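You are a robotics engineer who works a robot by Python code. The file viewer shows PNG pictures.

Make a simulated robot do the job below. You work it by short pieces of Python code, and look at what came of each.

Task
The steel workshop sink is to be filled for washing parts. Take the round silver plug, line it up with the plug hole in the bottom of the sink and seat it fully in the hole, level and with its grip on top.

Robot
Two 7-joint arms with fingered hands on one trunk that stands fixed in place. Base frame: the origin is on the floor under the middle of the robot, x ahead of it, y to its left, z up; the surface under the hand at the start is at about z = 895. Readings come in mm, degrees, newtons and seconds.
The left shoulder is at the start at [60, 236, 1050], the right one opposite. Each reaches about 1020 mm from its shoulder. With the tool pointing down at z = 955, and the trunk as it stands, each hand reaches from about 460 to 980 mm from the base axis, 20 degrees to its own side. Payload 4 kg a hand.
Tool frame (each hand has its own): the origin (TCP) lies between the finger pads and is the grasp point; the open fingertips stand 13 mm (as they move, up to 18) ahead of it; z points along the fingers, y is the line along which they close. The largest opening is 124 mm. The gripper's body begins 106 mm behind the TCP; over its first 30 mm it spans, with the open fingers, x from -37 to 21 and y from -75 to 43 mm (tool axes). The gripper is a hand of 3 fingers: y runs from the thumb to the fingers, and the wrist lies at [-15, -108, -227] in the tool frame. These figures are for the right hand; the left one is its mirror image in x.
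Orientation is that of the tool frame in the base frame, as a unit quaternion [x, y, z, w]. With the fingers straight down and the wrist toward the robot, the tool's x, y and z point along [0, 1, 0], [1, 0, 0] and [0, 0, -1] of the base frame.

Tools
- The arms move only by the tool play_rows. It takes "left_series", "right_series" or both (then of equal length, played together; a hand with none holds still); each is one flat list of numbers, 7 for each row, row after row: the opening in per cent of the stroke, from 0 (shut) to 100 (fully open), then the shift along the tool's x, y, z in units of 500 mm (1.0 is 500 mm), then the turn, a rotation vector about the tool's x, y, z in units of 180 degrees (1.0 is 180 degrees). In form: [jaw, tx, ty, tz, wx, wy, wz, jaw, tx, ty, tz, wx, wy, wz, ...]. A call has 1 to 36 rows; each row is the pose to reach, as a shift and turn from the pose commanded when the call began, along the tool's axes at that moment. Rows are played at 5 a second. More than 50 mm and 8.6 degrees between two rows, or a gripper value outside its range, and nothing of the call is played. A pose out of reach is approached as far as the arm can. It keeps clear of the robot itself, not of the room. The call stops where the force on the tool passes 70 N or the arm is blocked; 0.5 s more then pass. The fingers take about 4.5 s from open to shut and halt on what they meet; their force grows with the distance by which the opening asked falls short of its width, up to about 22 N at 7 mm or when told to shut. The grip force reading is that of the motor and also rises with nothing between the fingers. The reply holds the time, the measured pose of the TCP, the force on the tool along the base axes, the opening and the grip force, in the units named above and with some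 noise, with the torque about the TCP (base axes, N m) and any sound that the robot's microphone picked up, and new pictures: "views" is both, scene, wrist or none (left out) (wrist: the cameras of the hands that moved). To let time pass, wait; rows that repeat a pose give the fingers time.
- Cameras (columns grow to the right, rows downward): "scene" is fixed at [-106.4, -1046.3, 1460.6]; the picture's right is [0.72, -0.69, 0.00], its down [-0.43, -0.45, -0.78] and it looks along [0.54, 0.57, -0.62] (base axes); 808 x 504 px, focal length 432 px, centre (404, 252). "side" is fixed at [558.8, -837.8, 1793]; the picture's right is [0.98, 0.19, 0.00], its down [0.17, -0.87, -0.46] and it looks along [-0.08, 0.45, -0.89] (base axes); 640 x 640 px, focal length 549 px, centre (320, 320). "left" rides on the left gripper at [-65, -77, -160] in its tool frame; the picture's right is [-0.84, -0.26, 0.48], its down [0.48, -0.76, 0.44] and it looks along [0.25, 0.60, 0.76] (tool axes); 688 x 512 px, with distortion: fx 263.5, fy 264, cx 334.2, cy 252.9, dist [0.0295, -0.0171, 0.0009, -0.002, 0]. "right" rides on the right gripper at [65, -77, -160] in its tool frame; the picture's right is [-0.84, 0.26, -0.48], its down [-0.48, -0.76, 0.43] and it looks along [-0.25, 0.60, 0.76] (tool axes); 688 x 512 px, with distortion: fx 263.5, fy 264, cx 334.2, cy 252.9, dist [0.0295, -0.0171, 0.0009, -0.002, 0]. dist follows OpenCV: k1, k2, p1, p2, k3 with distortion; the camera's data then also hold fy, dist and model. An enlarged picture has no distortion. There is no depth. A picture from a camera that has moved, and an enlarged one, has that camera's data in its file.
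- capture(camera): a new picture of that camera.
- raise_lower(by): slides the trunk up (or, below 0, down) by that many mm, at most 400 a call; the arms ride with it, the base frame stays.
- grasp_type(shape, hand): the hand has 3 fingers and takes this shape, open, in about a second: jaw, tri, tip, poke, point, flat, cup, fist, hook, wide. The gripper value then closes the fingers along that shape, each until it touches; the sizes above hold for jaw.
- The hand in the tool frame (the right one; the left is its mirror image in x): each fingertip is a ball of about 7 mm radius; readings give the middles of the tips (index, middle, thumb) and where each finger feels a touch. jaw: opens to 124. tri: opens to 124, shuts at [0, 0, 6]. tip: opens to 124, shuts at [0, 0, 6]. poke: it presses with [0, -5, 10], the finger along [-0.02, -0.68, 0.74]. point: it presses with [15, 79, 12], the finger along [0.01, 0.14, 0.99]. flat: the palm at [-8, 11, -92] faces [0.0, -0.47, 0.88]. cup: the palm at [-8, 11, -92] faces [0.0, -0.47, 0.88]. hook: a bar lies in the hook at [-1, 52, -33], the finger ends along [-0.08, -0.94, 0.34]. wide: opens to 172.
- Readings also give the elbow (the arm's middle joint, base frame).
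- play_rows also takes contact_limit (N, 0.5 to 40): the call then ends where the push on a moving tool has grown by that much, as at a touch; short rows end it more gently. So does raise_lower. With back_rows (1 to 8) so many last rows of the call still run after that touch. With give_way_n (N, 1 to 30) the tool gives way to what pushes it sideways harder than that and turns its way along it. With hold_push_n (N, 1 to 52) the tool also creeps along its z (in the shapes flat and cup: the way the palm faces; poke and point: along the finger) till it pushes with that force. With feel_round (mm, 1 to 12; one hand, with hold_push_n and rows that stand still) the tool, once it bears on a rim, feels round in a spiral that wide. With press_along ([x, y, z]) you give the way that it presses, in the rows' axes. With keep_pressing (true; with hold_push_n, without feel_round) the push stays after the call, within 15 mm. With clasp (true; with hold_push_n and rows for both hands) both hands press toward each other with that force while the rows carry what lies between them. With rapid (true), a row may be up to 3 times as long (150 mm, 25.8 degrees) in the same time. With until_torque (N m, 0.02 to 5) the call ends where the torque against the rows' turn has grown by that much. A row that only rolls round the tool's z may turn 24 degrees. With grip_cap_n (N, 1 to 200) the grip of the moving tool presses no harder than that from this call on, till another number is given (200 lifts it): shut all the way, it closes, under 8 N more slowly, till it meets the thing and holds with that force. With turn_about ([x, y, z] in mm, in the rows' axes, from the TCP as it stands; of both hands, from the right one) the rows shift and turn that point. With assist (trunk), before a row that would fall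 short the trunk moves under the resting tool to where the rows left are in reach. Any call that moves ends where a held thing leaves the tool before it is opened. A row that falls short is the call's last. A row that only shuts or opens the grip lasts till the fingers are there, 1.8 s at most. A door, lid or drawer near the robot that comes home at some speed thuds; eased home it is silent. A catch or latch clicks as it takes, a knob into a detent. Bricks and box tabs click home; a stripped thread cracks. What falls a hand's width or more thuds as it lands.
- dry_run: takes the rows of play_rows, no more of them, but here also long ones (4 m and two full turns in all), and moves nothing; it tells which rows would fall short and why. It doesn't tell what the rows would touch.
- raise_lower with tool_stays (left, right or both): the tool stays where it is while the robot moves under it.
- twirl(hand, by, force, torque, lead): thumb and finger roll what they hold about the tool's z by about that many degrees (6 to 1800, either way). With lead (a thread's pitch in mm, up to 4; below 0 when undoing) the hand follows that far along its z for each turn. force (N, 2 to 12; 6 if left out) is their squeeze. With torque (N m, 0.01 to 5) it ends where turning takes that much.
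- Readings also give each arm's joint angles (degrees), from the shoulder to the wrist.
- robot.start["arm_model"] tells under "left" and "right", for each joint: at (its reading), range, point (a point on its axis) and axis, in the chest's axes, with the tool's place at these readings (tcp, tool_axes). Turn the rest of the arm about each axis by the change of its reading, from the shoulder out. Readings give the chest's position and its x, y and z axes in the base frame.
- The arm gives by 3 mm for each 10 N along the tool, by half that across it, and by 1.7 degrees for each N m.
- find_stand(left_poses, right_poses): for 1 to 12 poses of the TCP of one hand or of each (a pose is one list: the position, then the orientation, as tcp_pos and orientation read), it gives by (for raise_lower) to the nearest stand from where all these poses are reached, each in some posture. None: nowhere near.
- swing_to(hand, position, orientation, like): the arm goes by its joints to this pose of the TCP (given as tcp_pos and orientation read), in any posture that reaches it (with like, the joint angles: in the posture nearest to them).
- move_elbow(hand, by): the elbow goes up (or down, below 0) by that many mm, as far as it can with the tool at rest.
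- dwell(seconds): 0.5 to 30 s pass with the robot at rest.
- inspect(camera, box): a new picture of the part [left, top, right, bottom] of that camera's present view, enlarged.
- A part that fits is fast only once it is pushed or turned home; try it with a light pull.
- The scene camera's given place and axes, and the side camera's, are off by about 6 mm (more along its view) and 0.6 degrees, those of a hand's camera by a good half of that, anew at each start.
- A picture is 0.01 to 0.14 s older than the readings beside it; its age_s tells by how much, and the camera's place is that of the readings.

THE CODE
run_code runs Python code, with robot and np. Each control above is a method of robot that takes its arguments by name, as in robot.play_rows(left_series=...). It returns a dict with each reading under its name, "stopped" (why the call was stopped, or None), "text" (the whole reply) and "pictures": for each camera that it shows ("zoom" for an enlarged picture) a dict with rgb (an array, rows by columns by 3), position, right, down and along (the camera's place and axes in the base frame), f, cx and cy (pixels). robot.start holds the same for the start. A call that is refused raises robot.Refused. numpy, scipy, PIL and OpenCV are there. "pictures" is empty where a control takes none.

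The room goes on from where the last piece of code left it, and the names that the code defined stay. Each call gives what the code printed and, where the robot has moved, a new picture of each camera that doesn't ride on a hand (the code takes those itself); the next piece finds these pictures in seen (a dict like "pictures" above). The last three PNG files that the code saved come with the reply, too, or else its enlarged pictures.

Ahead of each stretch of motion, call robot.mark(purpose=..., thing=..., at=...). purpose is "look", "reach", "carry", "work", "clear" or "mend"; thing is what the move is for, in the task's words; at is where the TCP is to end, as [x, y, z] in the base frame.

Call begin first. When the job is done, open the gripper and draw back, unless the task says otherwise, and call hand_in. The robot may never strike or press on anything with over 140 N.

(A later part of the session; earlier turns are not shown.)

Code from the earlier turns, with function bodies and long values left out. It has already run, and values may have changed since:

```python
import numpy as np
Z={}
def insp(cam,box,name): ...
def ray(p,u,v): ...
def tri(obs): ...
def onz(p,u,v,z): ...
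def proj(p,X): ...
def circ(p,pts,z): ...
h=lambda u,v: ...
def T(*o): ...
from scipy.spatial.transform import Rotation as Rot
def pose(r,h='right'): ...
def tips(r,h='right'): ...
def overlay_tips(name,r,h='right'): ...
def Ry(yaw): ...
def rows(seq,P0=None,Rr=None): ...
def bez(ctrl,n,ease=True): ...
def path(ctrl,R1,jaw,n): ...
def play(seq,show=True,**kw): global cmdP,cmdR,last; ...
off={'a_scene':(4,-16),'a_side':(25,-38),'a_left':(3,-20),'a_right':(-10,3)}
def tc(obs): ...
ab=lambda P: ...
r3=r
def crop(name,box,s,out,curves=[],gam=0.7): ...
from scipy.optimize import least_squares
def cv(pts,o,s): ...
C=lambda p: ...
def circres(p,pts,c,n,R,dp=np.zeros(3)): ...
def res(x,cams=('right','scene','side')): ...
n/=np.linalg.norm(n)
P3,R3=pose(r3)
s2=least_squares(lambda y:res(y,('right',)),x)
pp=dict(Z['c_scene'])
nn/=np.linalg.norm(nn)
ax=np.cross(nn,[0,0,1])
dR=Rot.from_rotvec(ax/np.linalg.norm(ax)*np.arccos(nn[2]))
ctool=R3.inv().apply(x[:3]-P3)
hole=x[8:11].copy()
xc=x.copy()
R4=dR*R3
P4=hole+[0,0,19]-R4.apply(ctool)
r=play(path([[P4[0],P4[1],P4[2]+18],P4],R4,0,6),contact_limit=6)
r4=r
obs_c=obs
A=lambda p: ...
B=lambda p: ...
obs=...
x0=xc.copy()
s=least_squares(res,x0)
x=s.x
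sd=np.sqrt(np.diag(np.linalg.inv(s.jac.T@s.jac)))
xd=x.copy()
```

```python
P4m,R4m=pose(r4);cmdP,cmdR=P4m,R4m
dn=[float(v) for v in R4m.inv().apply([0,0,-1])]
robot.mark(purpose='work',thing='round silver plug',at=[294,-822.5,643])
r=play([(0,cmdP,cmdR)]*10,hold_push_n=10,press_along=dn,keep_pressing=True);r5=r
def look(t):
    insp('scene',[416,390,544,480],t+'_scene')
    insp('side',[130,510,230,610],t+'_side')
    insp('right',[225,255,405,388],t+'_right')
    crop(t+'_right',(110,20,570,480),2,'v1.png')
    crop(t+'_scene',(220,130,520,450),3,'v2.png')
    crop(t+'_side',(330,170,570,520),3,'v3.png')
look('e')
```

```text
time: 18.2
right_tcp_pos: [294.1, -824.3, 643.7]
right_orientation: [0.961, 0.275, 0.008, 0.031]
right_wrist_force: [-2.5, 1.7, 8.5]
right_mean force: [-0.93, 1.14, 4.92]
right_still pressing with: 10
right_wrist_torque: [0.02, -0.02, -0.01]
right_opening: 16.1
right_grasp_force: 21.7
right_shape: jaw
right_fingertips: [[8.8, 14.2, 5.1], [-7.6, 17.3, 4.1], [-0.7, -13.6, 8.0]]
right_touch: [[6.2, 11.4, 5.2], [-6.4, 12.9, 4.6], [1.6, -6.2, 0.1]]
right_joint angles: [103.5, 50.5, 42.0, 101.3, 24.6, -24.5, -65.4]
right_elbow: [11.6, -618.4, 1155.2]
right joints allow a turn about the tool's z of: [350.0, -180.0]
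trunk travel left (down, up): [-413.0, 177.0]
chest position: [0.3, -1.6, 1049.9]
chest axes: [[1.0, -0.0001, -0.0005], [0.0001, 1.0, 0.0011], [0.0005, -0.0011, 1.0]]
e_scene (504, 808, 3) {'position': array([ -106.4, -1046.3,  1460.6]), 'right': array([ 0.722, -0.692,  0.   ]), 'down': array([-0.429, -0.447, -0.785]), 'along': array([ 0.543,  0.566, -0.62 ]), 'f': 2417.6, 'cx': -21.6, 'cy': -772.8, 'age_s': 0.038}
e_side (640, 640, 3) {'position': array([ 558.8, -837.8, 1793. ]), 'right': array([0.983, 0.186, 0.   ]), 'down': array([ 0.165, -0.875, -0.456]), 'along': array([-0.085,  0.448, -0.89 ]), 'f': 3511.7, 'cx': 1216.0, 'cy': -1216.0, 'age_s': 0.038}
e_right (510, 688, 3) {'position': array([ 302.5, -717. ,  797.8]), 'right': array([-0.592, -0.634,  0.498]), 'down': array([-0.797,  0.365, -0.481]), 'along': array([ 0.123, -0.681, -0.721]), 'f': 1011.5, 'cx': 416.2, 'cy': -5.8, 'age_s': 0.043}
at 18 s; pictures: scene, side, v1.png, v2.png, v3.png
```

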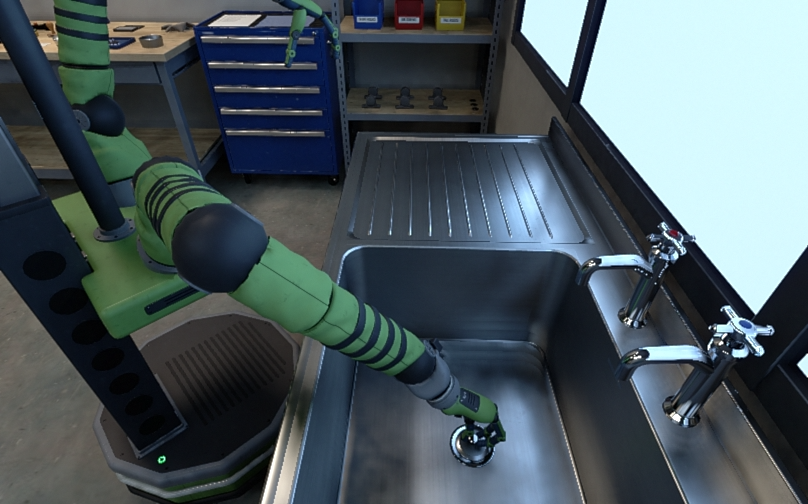

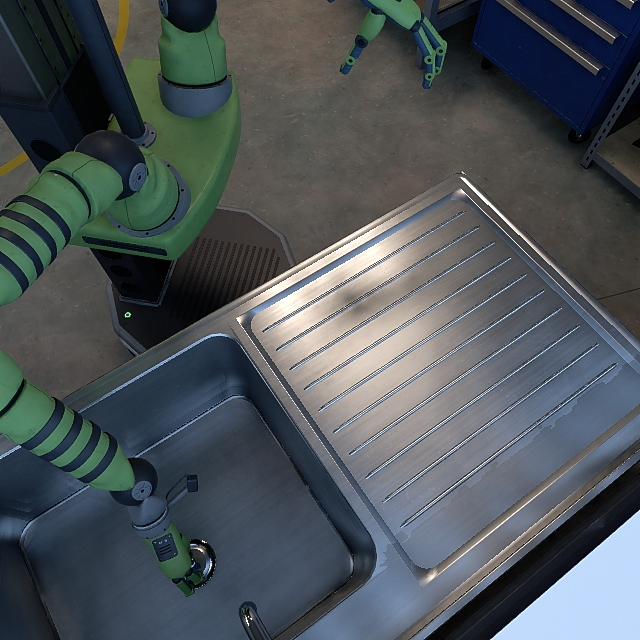

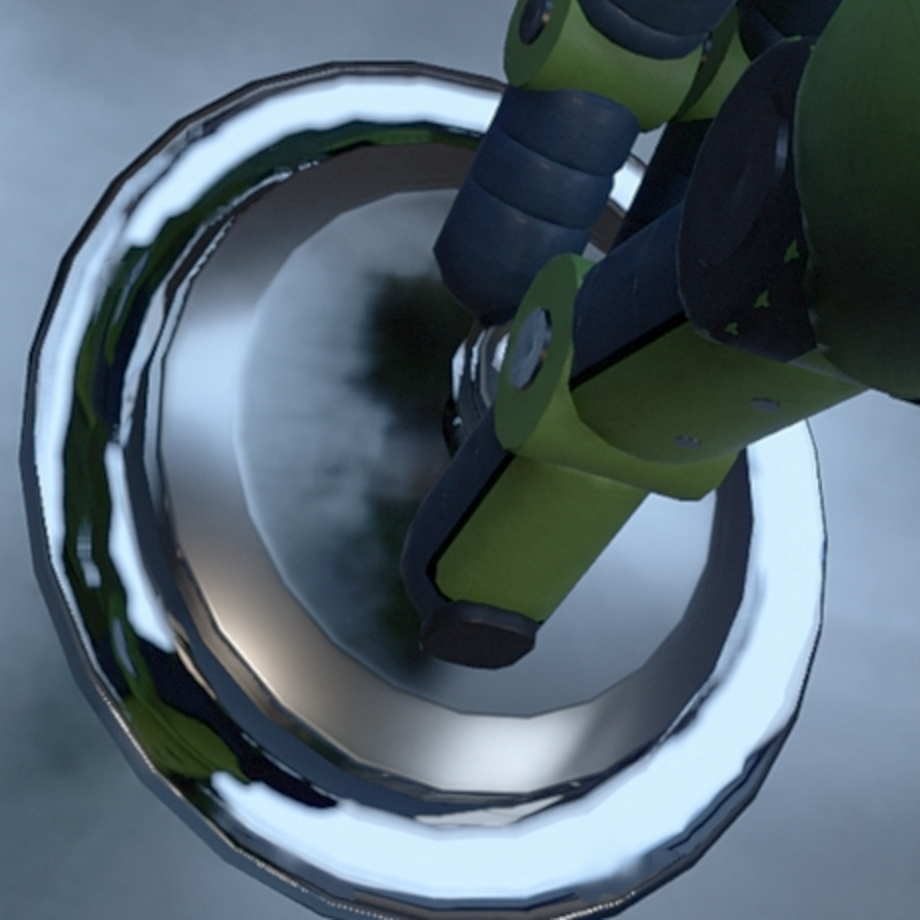

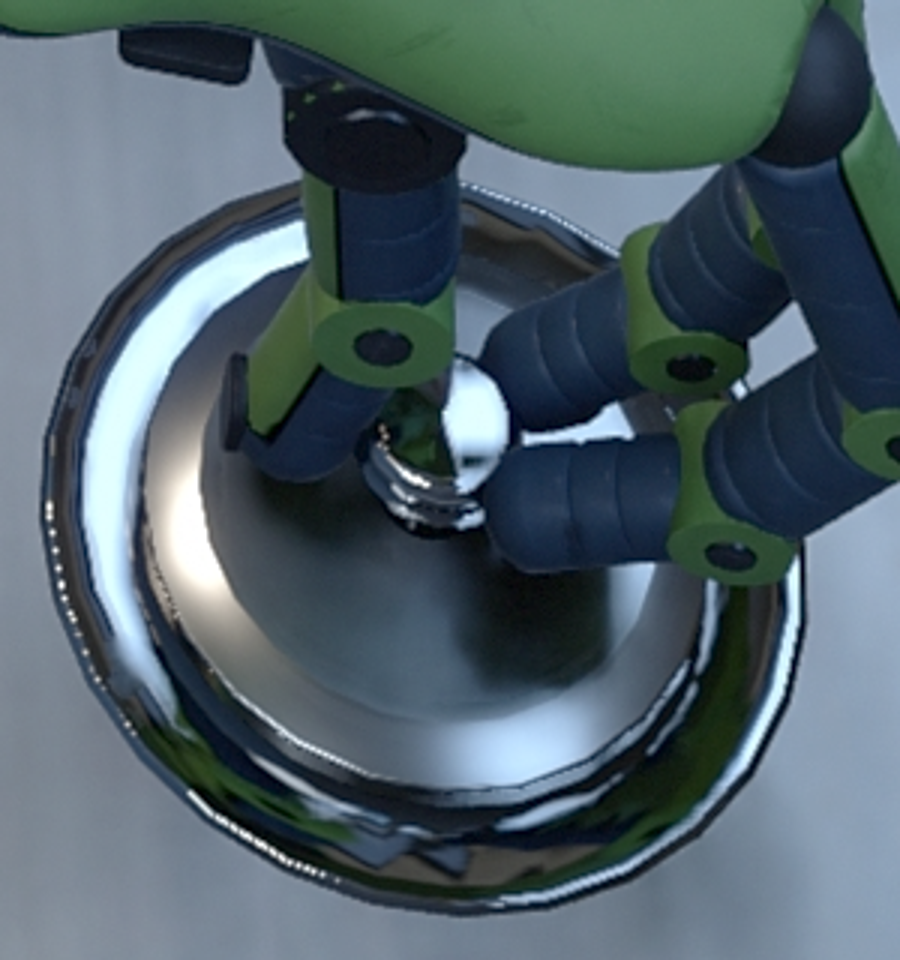

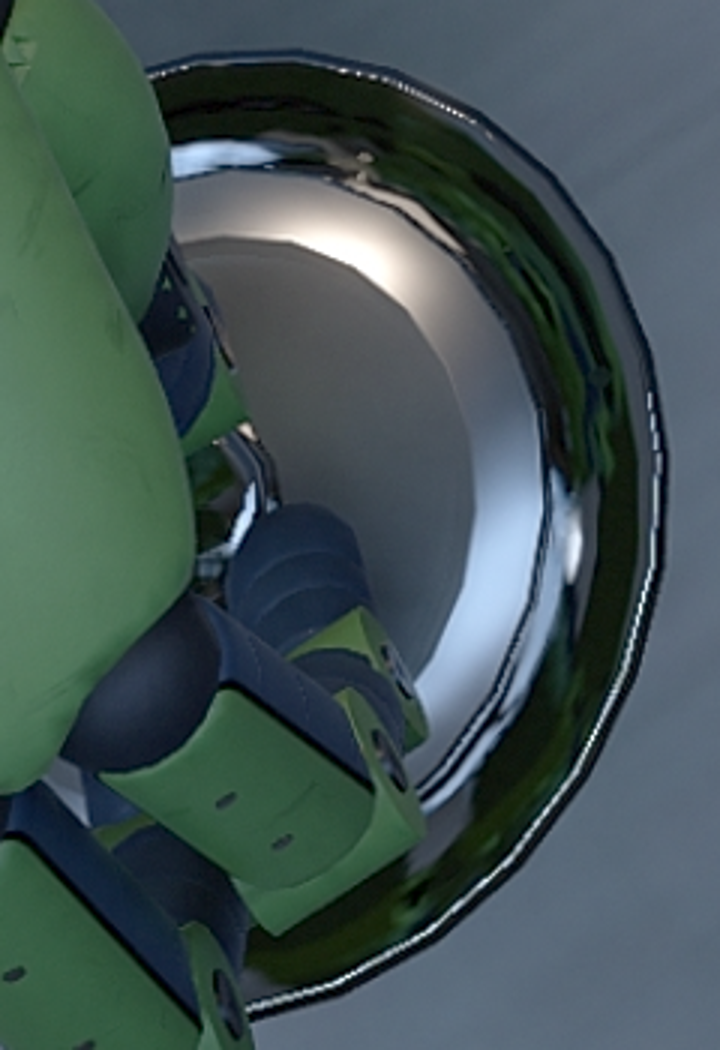

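```python
obs={
'po':{'e_right':A([(300,168),(365,147),(440,142),(744,450),(750,520),(741,598),(710,675),(665,735),(600,775),(530,793),(450,791),(365,763),(285,708),(220,632),(178,545),(162,450),(166,360),(193,283),(240,215)]),
 'e_scene':B([(280,272),(215,312),(172,372),(148,445),(147,530),(172,615),(218,685),(290,748),(370,781),(450,792),(530,783),(600,752),(662,698),(698,630)]),
 'e_side':C([(178,180),(250,170),(330,181),(405,216),(465,270),(512,348),(536,430),(541,515),(526,605),(493,688),(445,760)])},
'pi':{'e_right':A([(455,189),(395,192),(338,213),(290,255),(255,310),(239,378),(241,458),(262,535),(302,610),(358,668),(425,702),(490,716),(545,713),(600,694),(645,660),(683,610),(706,550),(713,500)]),
 'e_scene':B([(207,430),(201,490),(215,555),(250,620),(303,672),(368,706),(440,720),(505,712),(570,688),(620,645),(650,590)]),
 'e_side':C([(185,245),(235,238),(295,243),(355,270),(410,315),(450,378),(470,448),(474,520),(461,592),(435,658)])},
'fo':{'e_right':A([(490,77),(412,62),(330,61),(250,81),(175,122),(108,182),(58,262),(28,357),(19,462),(33,570),(72,675),(135,772),(220,855),(315,905),(625,905),(700,858),(760,795),(802,712),(823,622),(827,530),(812,435)]),
 **{k:v for k,v in obs_c['fo'].items() if 'right' not in k}},
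'fb':{k:v for k,v in obs_c['fb'].items() if 'right' not in k}}
x0=xd.copy();x0[:5]=[295,-830,618,0,0]
s=least_squares(res,x0);x=s.x;xe=x.copy()
print(x,np.std(s.fun));print('hole-plug',x[8:11]-x[:3],'tilt',np.degrees(x[3:5]))
```

```text
[ 295.81  -830.668  617.281   -0.013    0.004   33.606   26.995    2.907
  295.592 -830.852  613.36    45.889   30.794    0.791   -3.027   -8.35
   -3.249   -6.255  -10.137   -2.465] 1.0290818676044635
hole-plug [-0.218 -0.184 -3.922] tilt [-0.725  0.219]
at 18 s; pictures: none, as the robot has not moved
```

```python
robot.mark(purpose='work',thing='round silver plug',at=[294,-824,641])
r=play([(0,cmdP,cmdR)]*8,hold_push_n=24,press_along=dn,keep_pressing=True);r6=r
look('f')
```

```text
time: 20.0
right_tcp_pos: [294.2, -825.2, 643.3]
right_orientation: [0.961, 0.275, 0.01, 0.035]
right_wrist_force: [-3.5, 4.4, 23.5]
right_mean force: [-2.92, 4.6, 19.71]
right_still pressing with: 24
right_wrist_torque: [-0.08, -0.06, -0.04]
right_opening: 16.1
right_grasp_force: 22.1
right_shape: jaw
right_fingertips: [[8.9, 13.1, 4.6], [-8.8, 16.0, 4.4], [-0.9, -14.1, 8.1]]
right_touch: [[7.3, 10.3, 4.1], [-7.5, 13.6, 4.1], [-0.3, -6.3, -1.9]]
right_joint angles: [103.6, 51.1, 42.1, 101.1, 23.8, -24.9, -65.0]
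right_elbow: [8.1, -618.3, 1151.3]
right joints allow a turn about the tool's z of: [350.0, -180.0]
trunk travel left (down, up): [-413.0, 177.0]
chest position: [0.5, -0.1, 1048.1]
chest axes: [[1.0, 0.0, -0.0002], [0.0, 1.0, 0.0001], [0.0002, -0.0001, 1.0]]
f_scene (504, 808, 3) {'position': array([ -106.4, -1046.3,  1460.6]), 'right': array([ 0.722, -0.692,  0.   ]), 'down': array([-0.429, -0.447, -0.785]), 'along': array([ 0.543,  0.566, -0.62 ]), 'f': 2417.6, 'cx': -21.6, 'cy': -772.8, 'age_s': 0.043}
f_side (640, 640, 3) {'position': array([ 558.8, -837.8, 1793. ]), 'right': array([0.983, 0.186, 0.   ]), 'down': array([ 0.165, -0.875, -0.456]), 'along': array([-0.085,  0.448, -0.89 ]), 'f': 3511.7, 'cx': 1216.0, 'cy': -1216.0, 'age_s': 0.043}
f_right (510, 688, 3) {'position': array([ 303. , -714.6,  796.9]), 'right': array([-0.594, -0.63 ,  0.5  ]), 'down': array([-0.794,  0.361, -0.488]), 'along': array([ 0.127, -0.687, -0.715]), 'f': 1011.5, 'cx': 416.2, 'cy': -5.8, 'age_s': 0.048}
at 20 s; pictures: scene, side, v1.png, v2.png, v3.png
```

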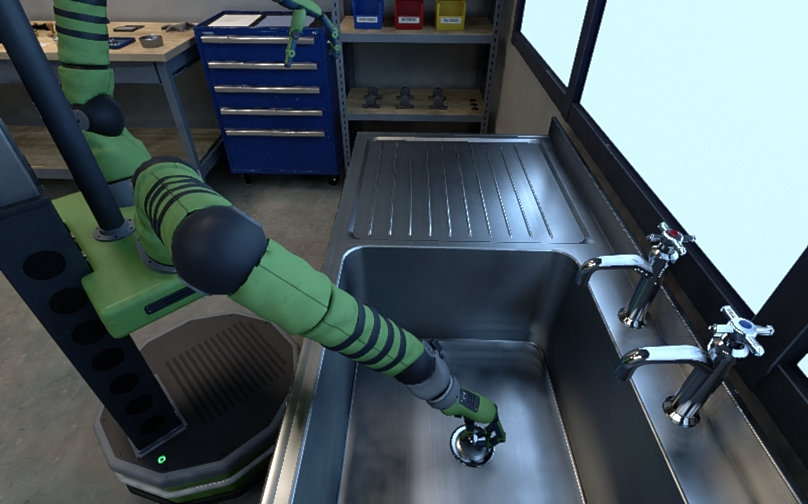

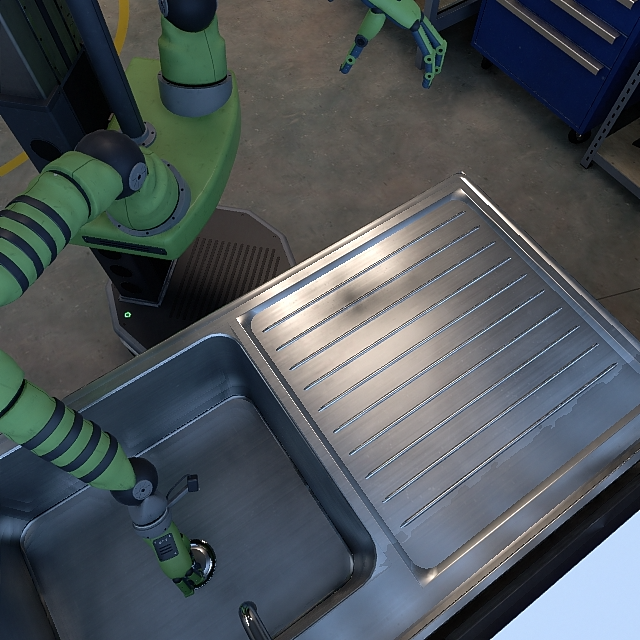

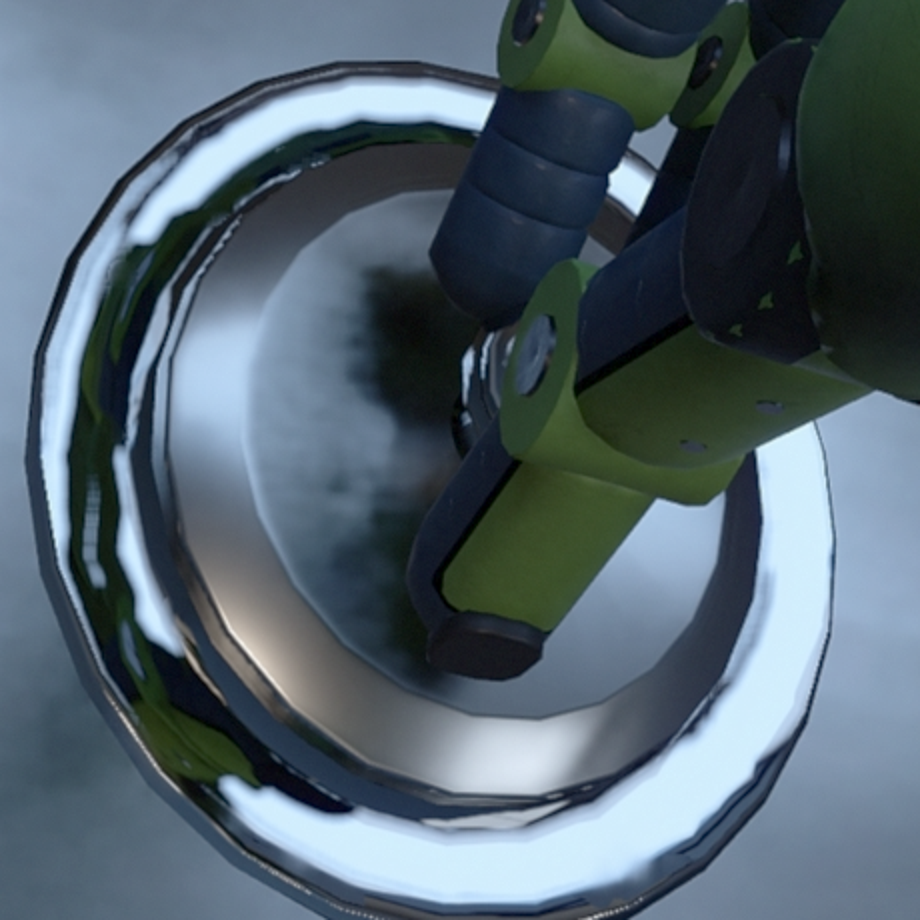

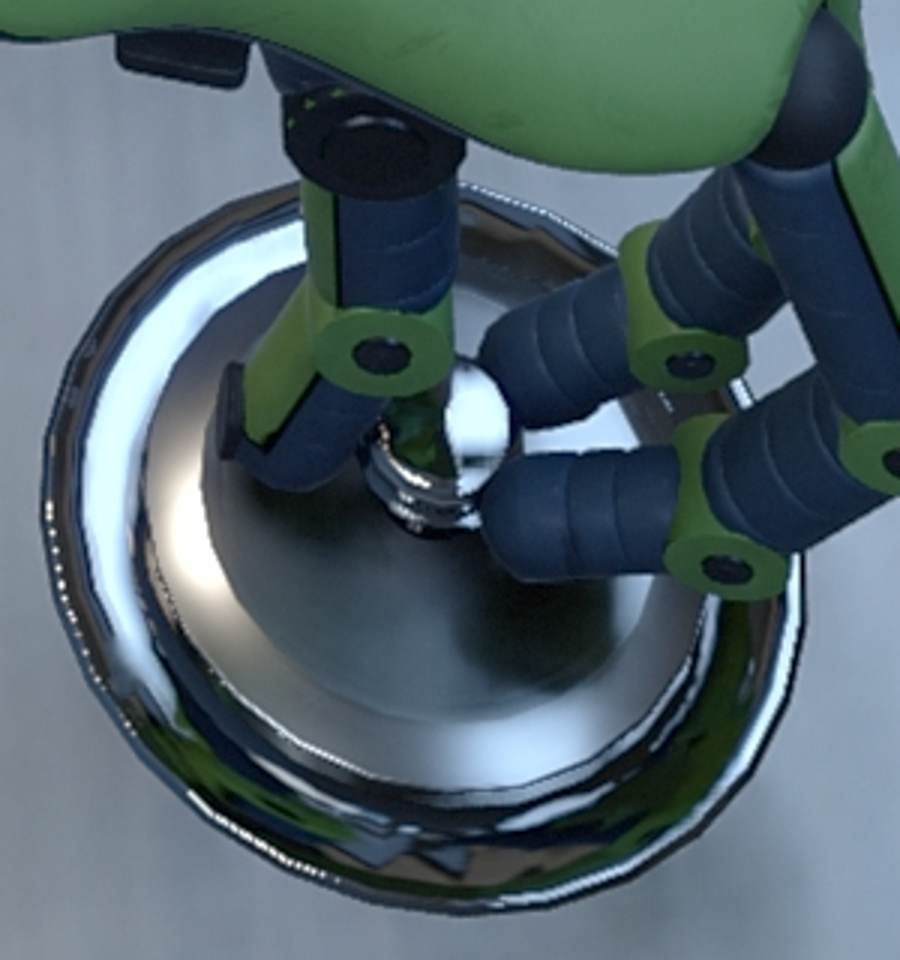

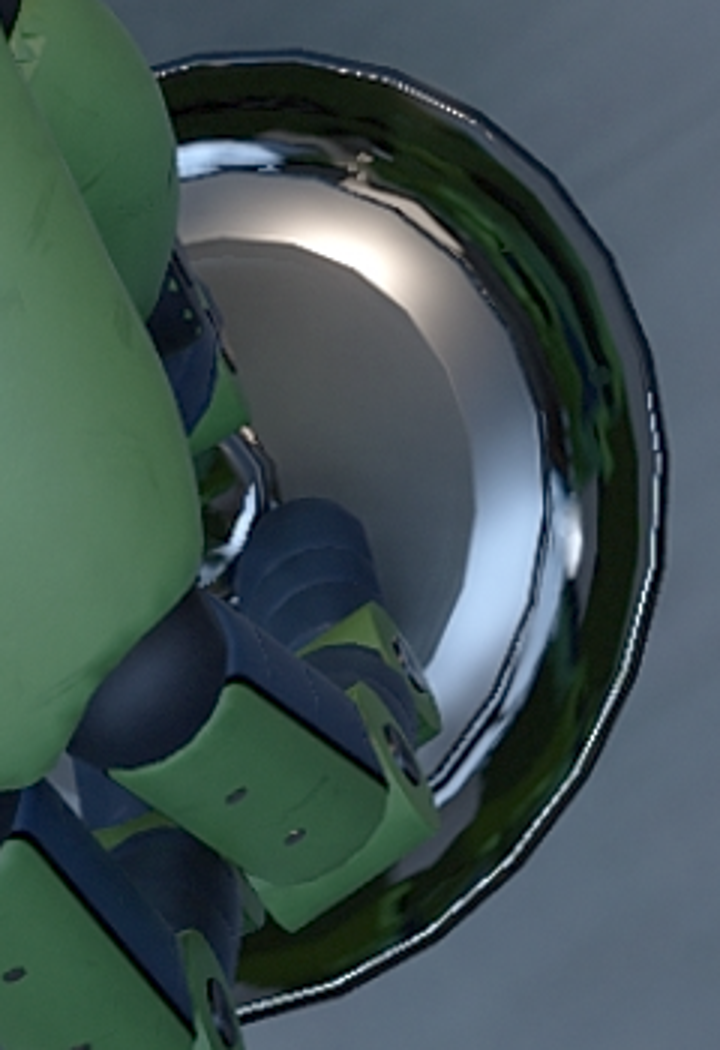

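```python
robot.mark(purpose='work',thing='round silver plug',at=[294,-824,645])
def brief(r): print(r['time'],r['stopped'],r['right_tcp_pos'],r['right_wrist_force'],r.get('right_mean force'),r['right_opening'])
up=np.array([0,0,1.])
r=play([(0,cmdP+1.5*up,cmdR)],show=False);brief(r)
fz=r['right_wrist_force'][2]
if fz>2:
    d=(fz+4)*0.3
    r=play([(0,cmdP+d*k*up,cmdR) for k in (.4,.75,1,1,1)],show=False);brief(r)
r7=r;print(r['text'])
look('g')
```

```text
20.5 None [294.3, -825.2, 643.3] [-3.7, 5.9, 21.5] None 16.2
21.5 None [294.8, -824.1, 643.8] [-0.4, 2.1, 6.7] [-1.21, 2.37, 7.52] 15.9
time: 21.5
left_tcp_pos: [517.1, -55.9, 1164.6]
left_orientation: [0.707, 0.707, -0.001, -0.001]
left_wrist_force: [-0.5, 0.5, 0.0]
left_mean force: [-0.13, 0.21, 0.07]
left_wrist_torque: [0.0, 0.02, -0.01]
left_opening: 123.6
left_grasp_force: 0.2
left_shape: jaw
left_fingertips: [[-7.0, 69.4, 4.2], [9.5, 69.1, 4.5], [0.8, -68.4, 2.0]]
left_joint angles: [-47.5, 18.8, -0.6, 98.7, -47.6, 57.7, 65.0]
left_elbow: [172.7, 247.8, 1434.2]
right_tcp_pos: [294.8, -824.1, 643.8]
right_orientation: [0.961, 0.275, 0.01, 0.03]
right_wrist_force: [-0.4, 2.1, 6.7]
right_mean force: [-1.21, 2.37, 7.52]
right_wrist_torque: [-0.04, 0.01, -0.02]
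right_opening: 15.9
right_grasp_force: 21.9
right_shape: jaw
right_fingertips: [[8.9, 13.1, 4.6], [-8.8, 16.0, 4.4], [-0.9, -14.1, 8.1]]
right_touch: [[7.0, 8.8, 4.5], [-6.5, 12.9, 4.7], [-0.4, -5.8, -1.1]]
right_joint angles: [103.3, 50.5, 41.7, 101.3, 24.3, -24.5, -64.8]
right_elbow: [11.4, -618.0, 1152.8]
right joints allow a turn about the tool's z of: [350.0, -180.0]
trunk travel left (down, up): [-413.0, 177.0]
chest position: [-0.1, -1.4, 1049.2]
chest axes: [[1.0, 0.0, -0.0006], [0.0, 1.0, 0.0013], [0.0006, -0.0013, 1.0]]
g_scene (504, 808, 3) {'position': array([ -106.4, -1046.3,  1460.6]), 'right': array([ 0.722, -0.692,  0.   ]), 'down': array([-0.429, -0.447, -0.785]), 'along': array([ 0.543,  0.566, -0.62 ]), 'f': 2417.6, 'cx': -21.6, 'cy': -772.8, 'age_s': 0.037}
g_side (640, 640, 3) {'position': array([ 558.8, -837.8, 1793. ]), 'right': array([0.983, 0.186, 0.   ]), 'down': array([ 0.165, -0.875, -0.456]), 'along': array([-0.085,  0.448, -0.89 ]), 'f': 3511.7, 'cx': 1216.0, 'cy': -1216.0, 'age_s': 0.038}
g_right (510, 688, 3) {'position': array([ 303.9, -716.1,  798.3]), 'right': array([-0.593, -0.634,  0.497]), 'down': array([-0.796,  0.366, -0.482]), 'along': array([ 0.123, -0.681, -0.721]), 'f': 1011.5, 'cx': 416.2, 'cy': -5.8, 'age_s': 0.043}
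at 22 s; pictures: scene, side, v1.png, v2.png, v3.png
```

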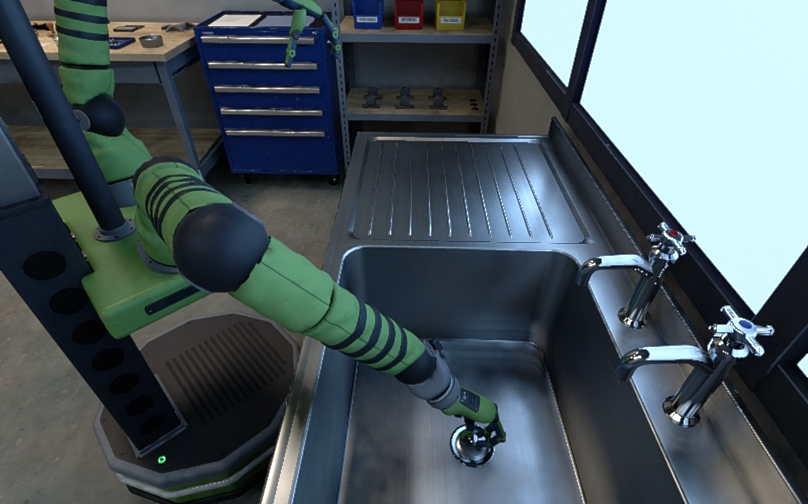

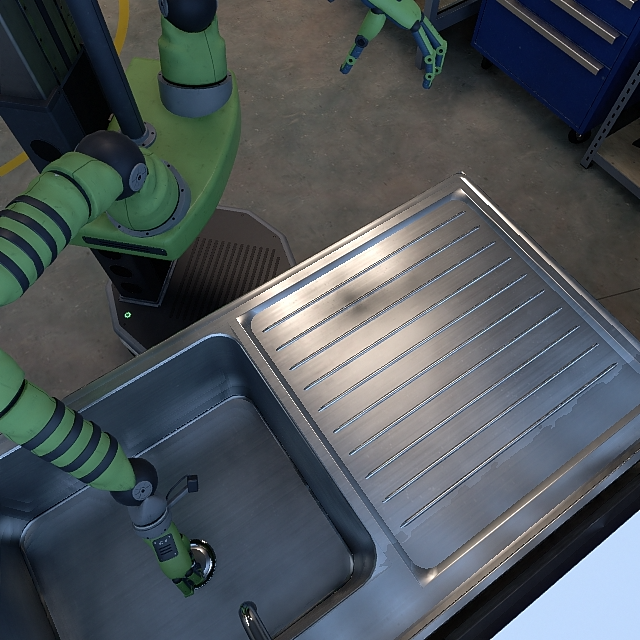

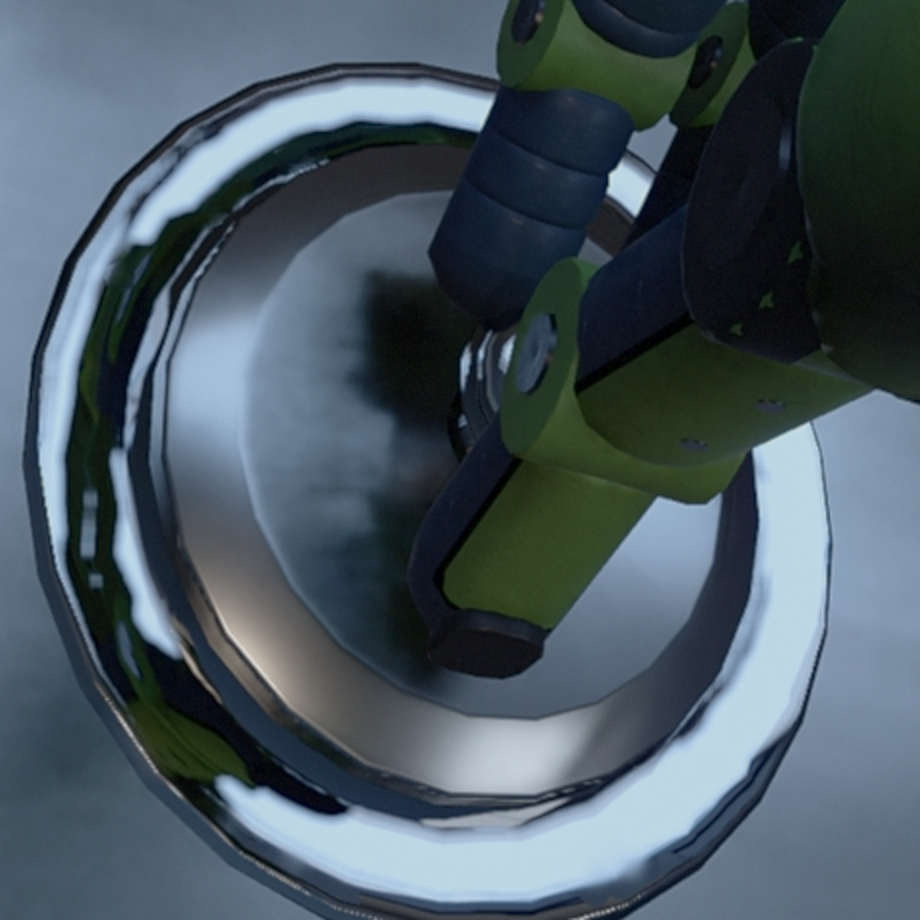

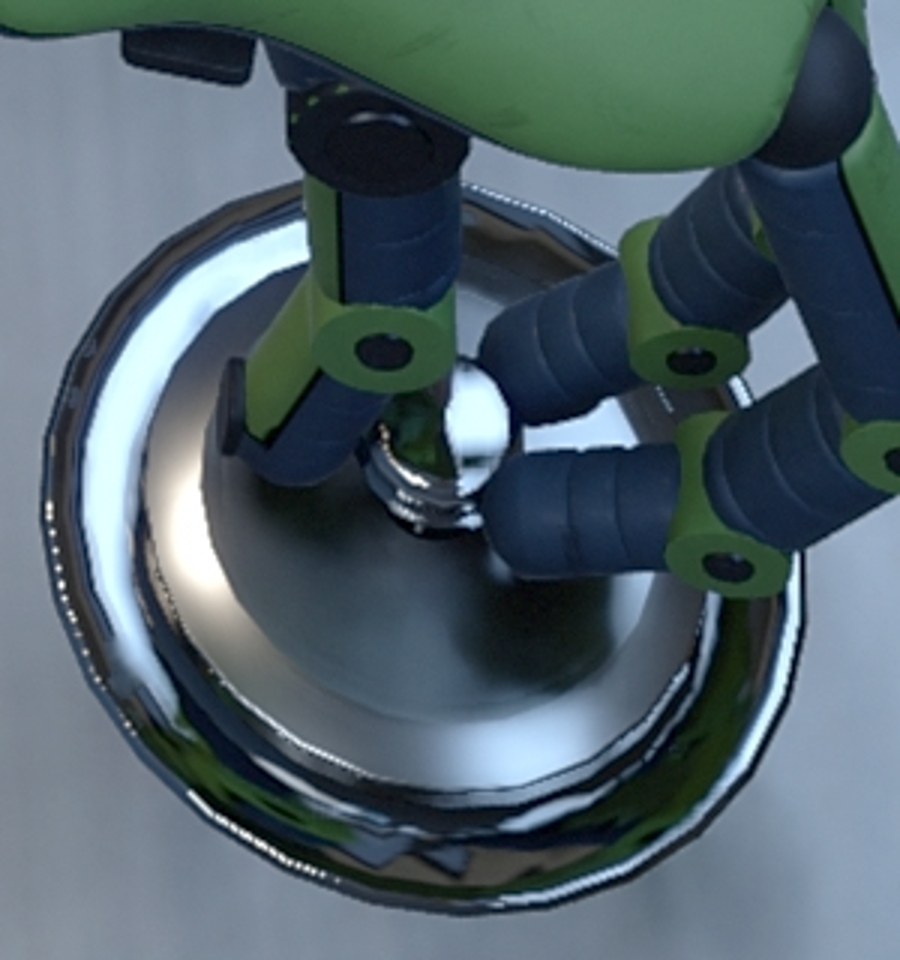

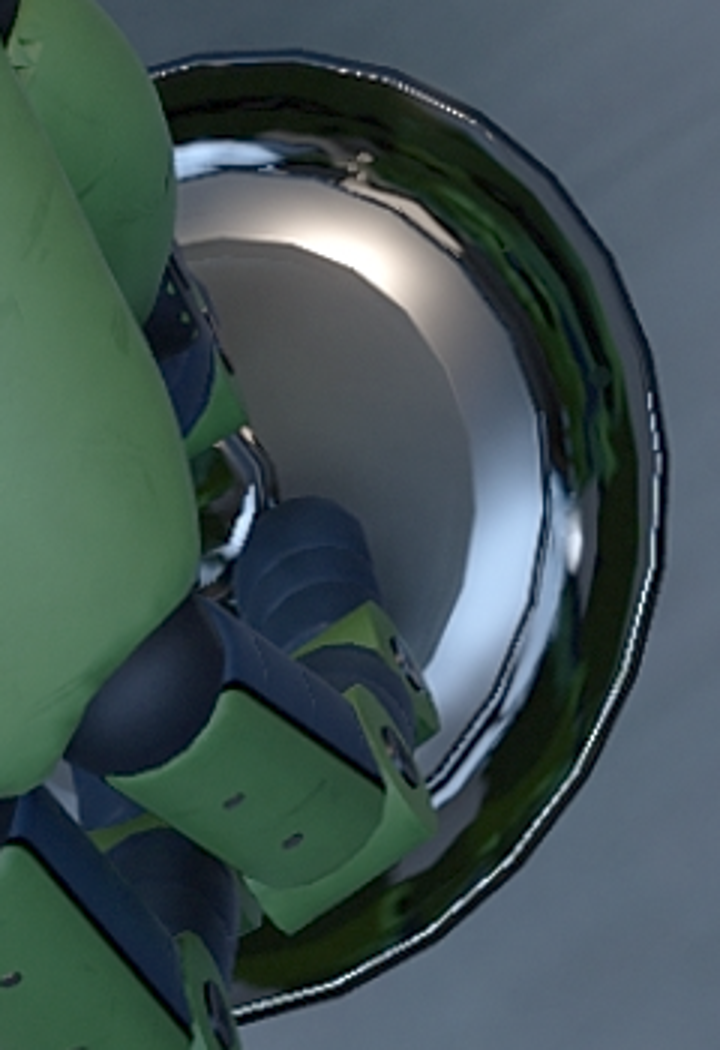

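```python
r=play([(0,cmdP+5.5*k*up,cmdR) for k in (.5,1,1,1)],show=False);brief(r);r8=r
look('h')
```

```text
22.5 None [295.4, -824.5, 646.9] [-0.2, 0.8, 0.4] [-0.13, -0.08, -0.33] 14.2
h_scene (504, 808, 3) {'position': array([ -106.4, -1046.3,  1460.6]), 'right': array([ 0.722, -0.692,  0.   ]), 'down': array([-0.429, -0.447, -0.785]), 'along': array([ 0.543,  0.566, -0.62 ]), 'f': 2417.6, 'cx': -21.6, 'cy': -772.8, 'age_s': 0.04}
h_side (640, 640, 3) {'position': array([ 558.8, -837.8, 1793. ]), 'right': array([0.983, 0.186, 0.   ]), 'down': array([ 0.165, -0.875, -0.456]), 'along': array([-0.085,  0.448, -0.89 ]), 'f': 3511.7, 'cx': 1216.0, 'cy': -1216.0, 'age_s': 0.041}
h_right (510, 688, 3) {'position': array([ 302.2, -717.3,  802.2]), 'right': array([-0.591, -0.635,  0.498]), 'down': array([-0.797,  0.364, -0.481]), 'along': array([ 0.124, -0.681, -0.721]), 'f': 1011.5, 'cx': 416.2, 'cy': -5.8, 'age_s': 0.046}
at 23 s; pictures: scene, side, v1.png, v2.png, v3.png
```

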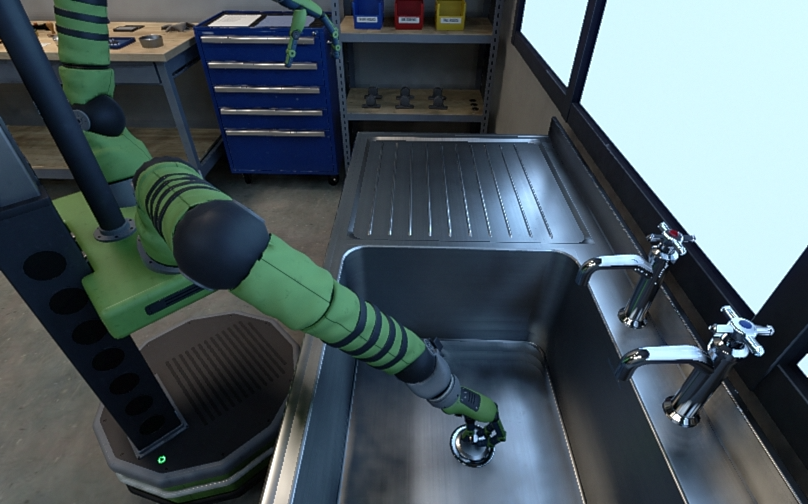

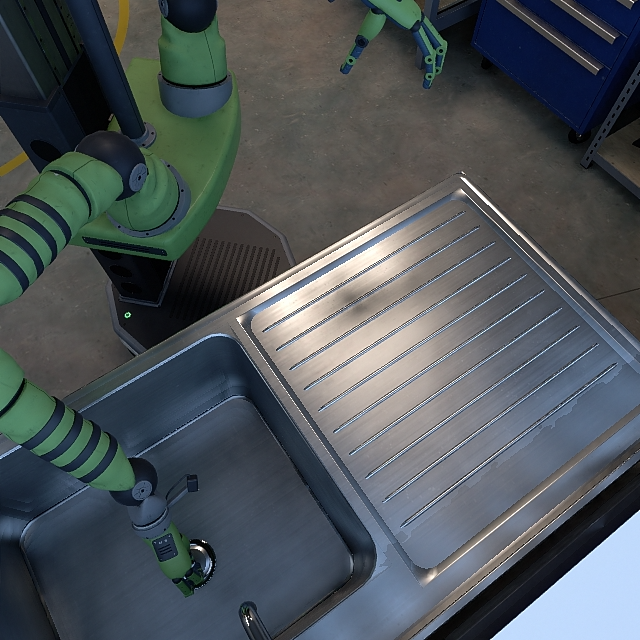

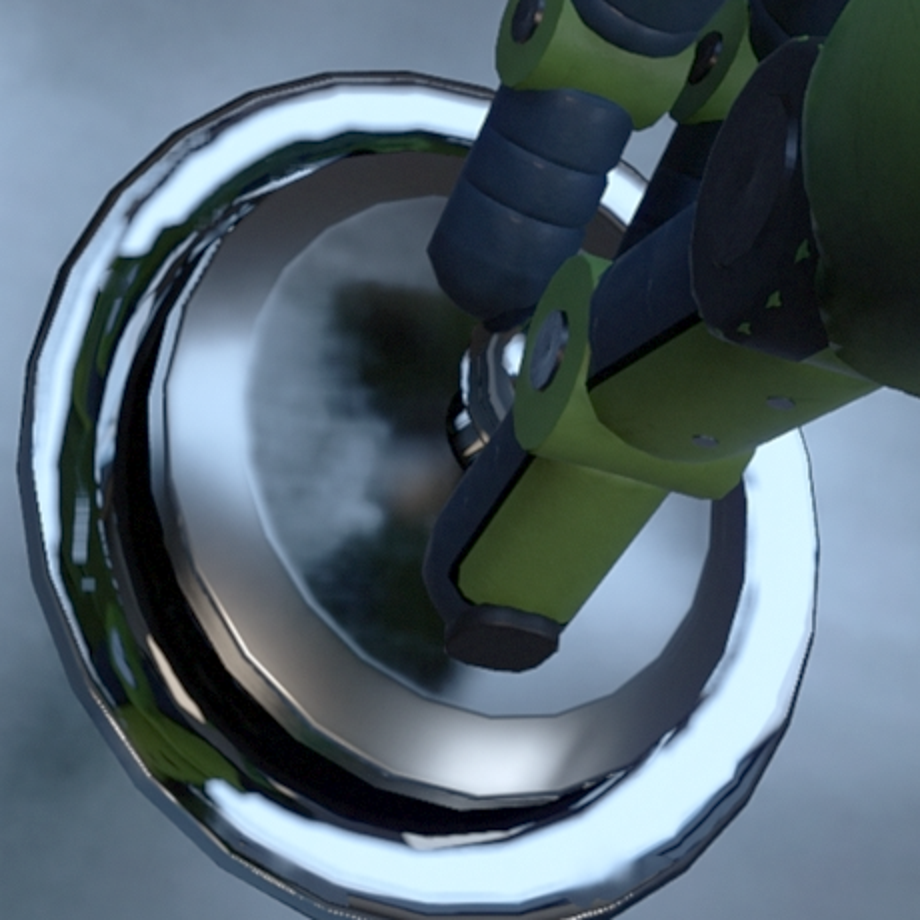

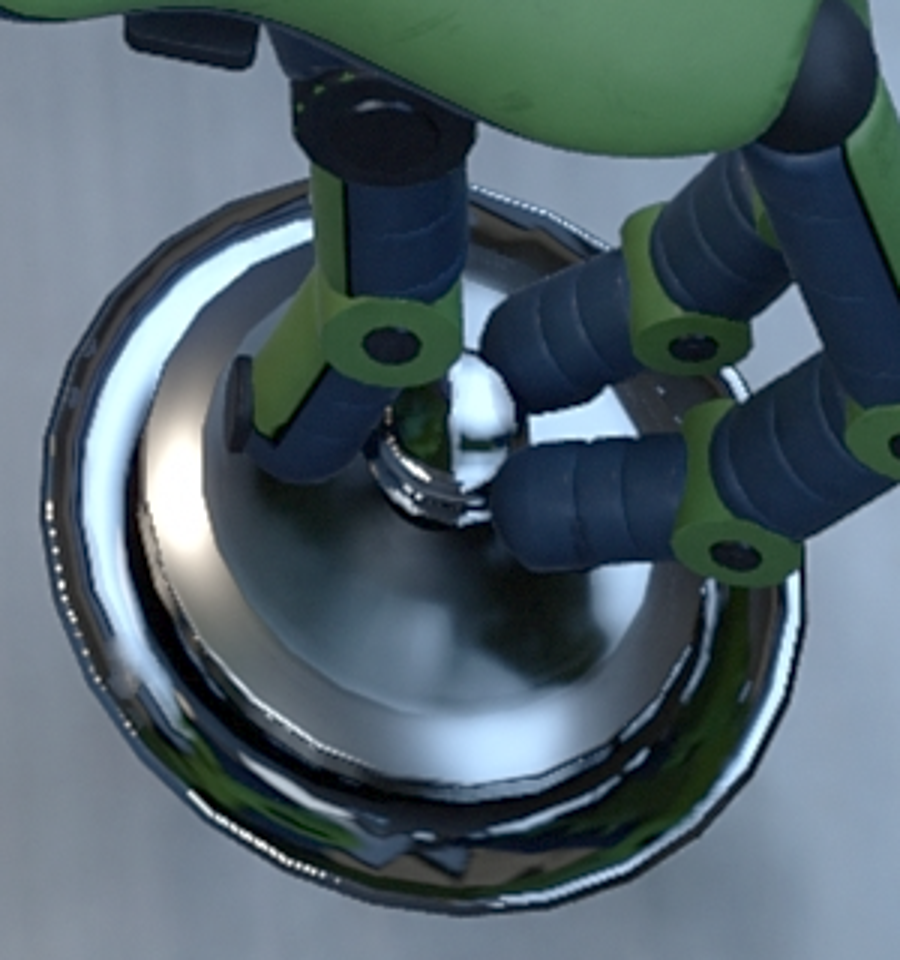

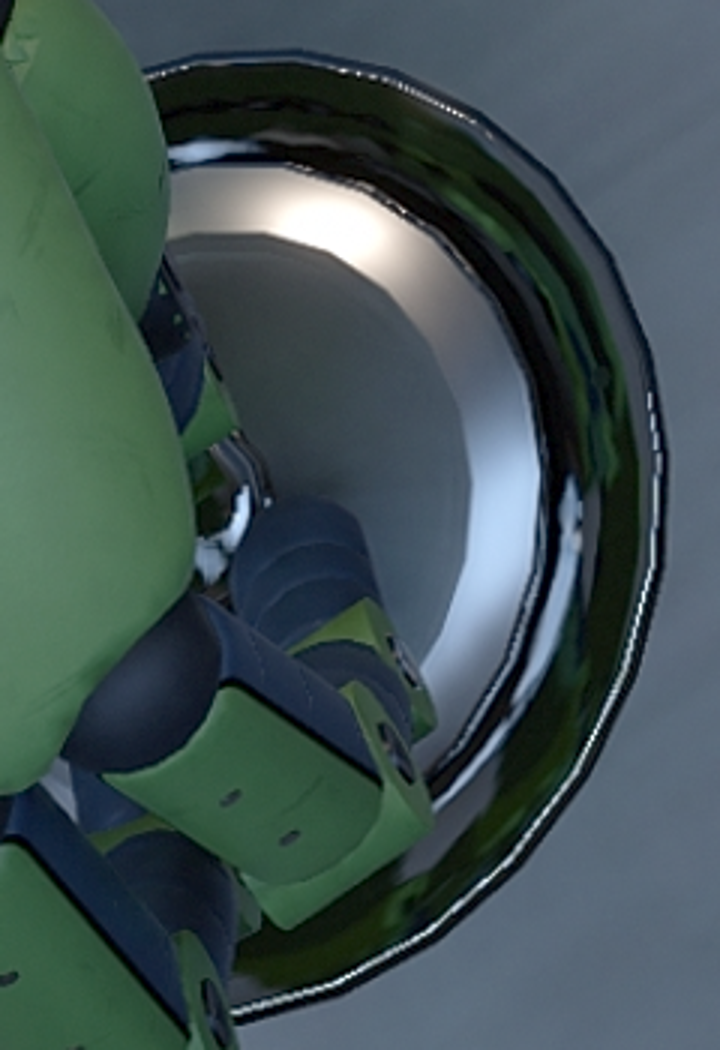

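```python
# rib axis height under the plug, fingertip-corrected cameras
L={'a_left':[(0,423),(75,420),(380,395),(688,378)],'a_side':[(0,440),(60,405),(285,243),(425,155)],'a_scene':[(207,80),(262,305),(291,445),(303,500)],'a_right':[(0,75),(130,245),(325,470),(360,508)]}
def rr(y):
    p0=np.array([765,-442,0.])+y[0]*np.array([.7071,-.7071,0])+[0,0,y[1]];t=np.array([np.cos(y[2]),np.sin(y[2]),0]);o_=[]
    for n_,pts in L.items():
        for u,v in pts:
            o,d=ray(Z[n_],u-off[n_][0],v-off[n_][1]);m=np.cross(d,t);o_.append((o-p0)@m/np.linalg.norm(m))
    return o_
s=least_squares(rr,[-15,890,.785]);print('rib',s.x,np.round(s.fun,1))
# centre disc of the drain
cd={'hole_side':[(243,330),(330,230),(410,310),(320,412),(270,262),(385,380)],'hole_scene':[(322,240),(350,180),(405,164),(465,192),(493,255),(470,310),(420,329),(355,305)],'hole_right':[(278,275),(300,200),(365,154),(415,182),(430,235),(405,315),(335,355),(292,328)]}
fb={'hole_side':obs_c['fb']['hole_side'],'hole_scene':[(279,240),(305,162),(395,127),(490,165),(535,260),(510,340),(420,376),(320,335)],'hole_right':[(233,290),(255,190),(320,115),(380,102),(440,140),(464,230),(440,325),(380,392),(320,409),(260,372)]}
for k in cd: print(k,circ(k,cd[k],617)[:2],circ(k,fb[k],617)[:2], ((Z[k]['position'][:2]-[298,-824])/(Z[k]['position'][2]-617)))
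crop('plug_scene',(230,160,570,400),3,'v1.png',gam=.55);crop('hole_scene',(200,55,615,455),2,'v2.png',gam=.45);crop('plug_left',(80,120,600,470),2,'v3.png',gam=.55)
```

```text
rib [-12.483 892.722   0.783] [ 0.  -0.5  0.6 -0.2 -0.7  0.5 -0.7  0.9 -0.7  0.5 -0.2 -0.3  1.2 -0.9
 -0.1  0.4]
hole_side (array([ 301.8, -820.6]), np.float64(40.8)) (array([ 301.9, -820.7]), np.float64(61.9)) [ 0.222 -0.012]
hole_scene (array([ 299.7, -822.1]), np.float64(40.8)) (array([ 298.9, -822.4]), np.float64(61.7)) [-0.479 -0.264]
hole_right (array([ 294.2, -826.7]), np.float64(40.3)) (array([ 294.4, -825.5]), np.float64(61.5)) [0.075 0.386]
at 23 s; pictures: v1.png, v2.png, v3.png
```

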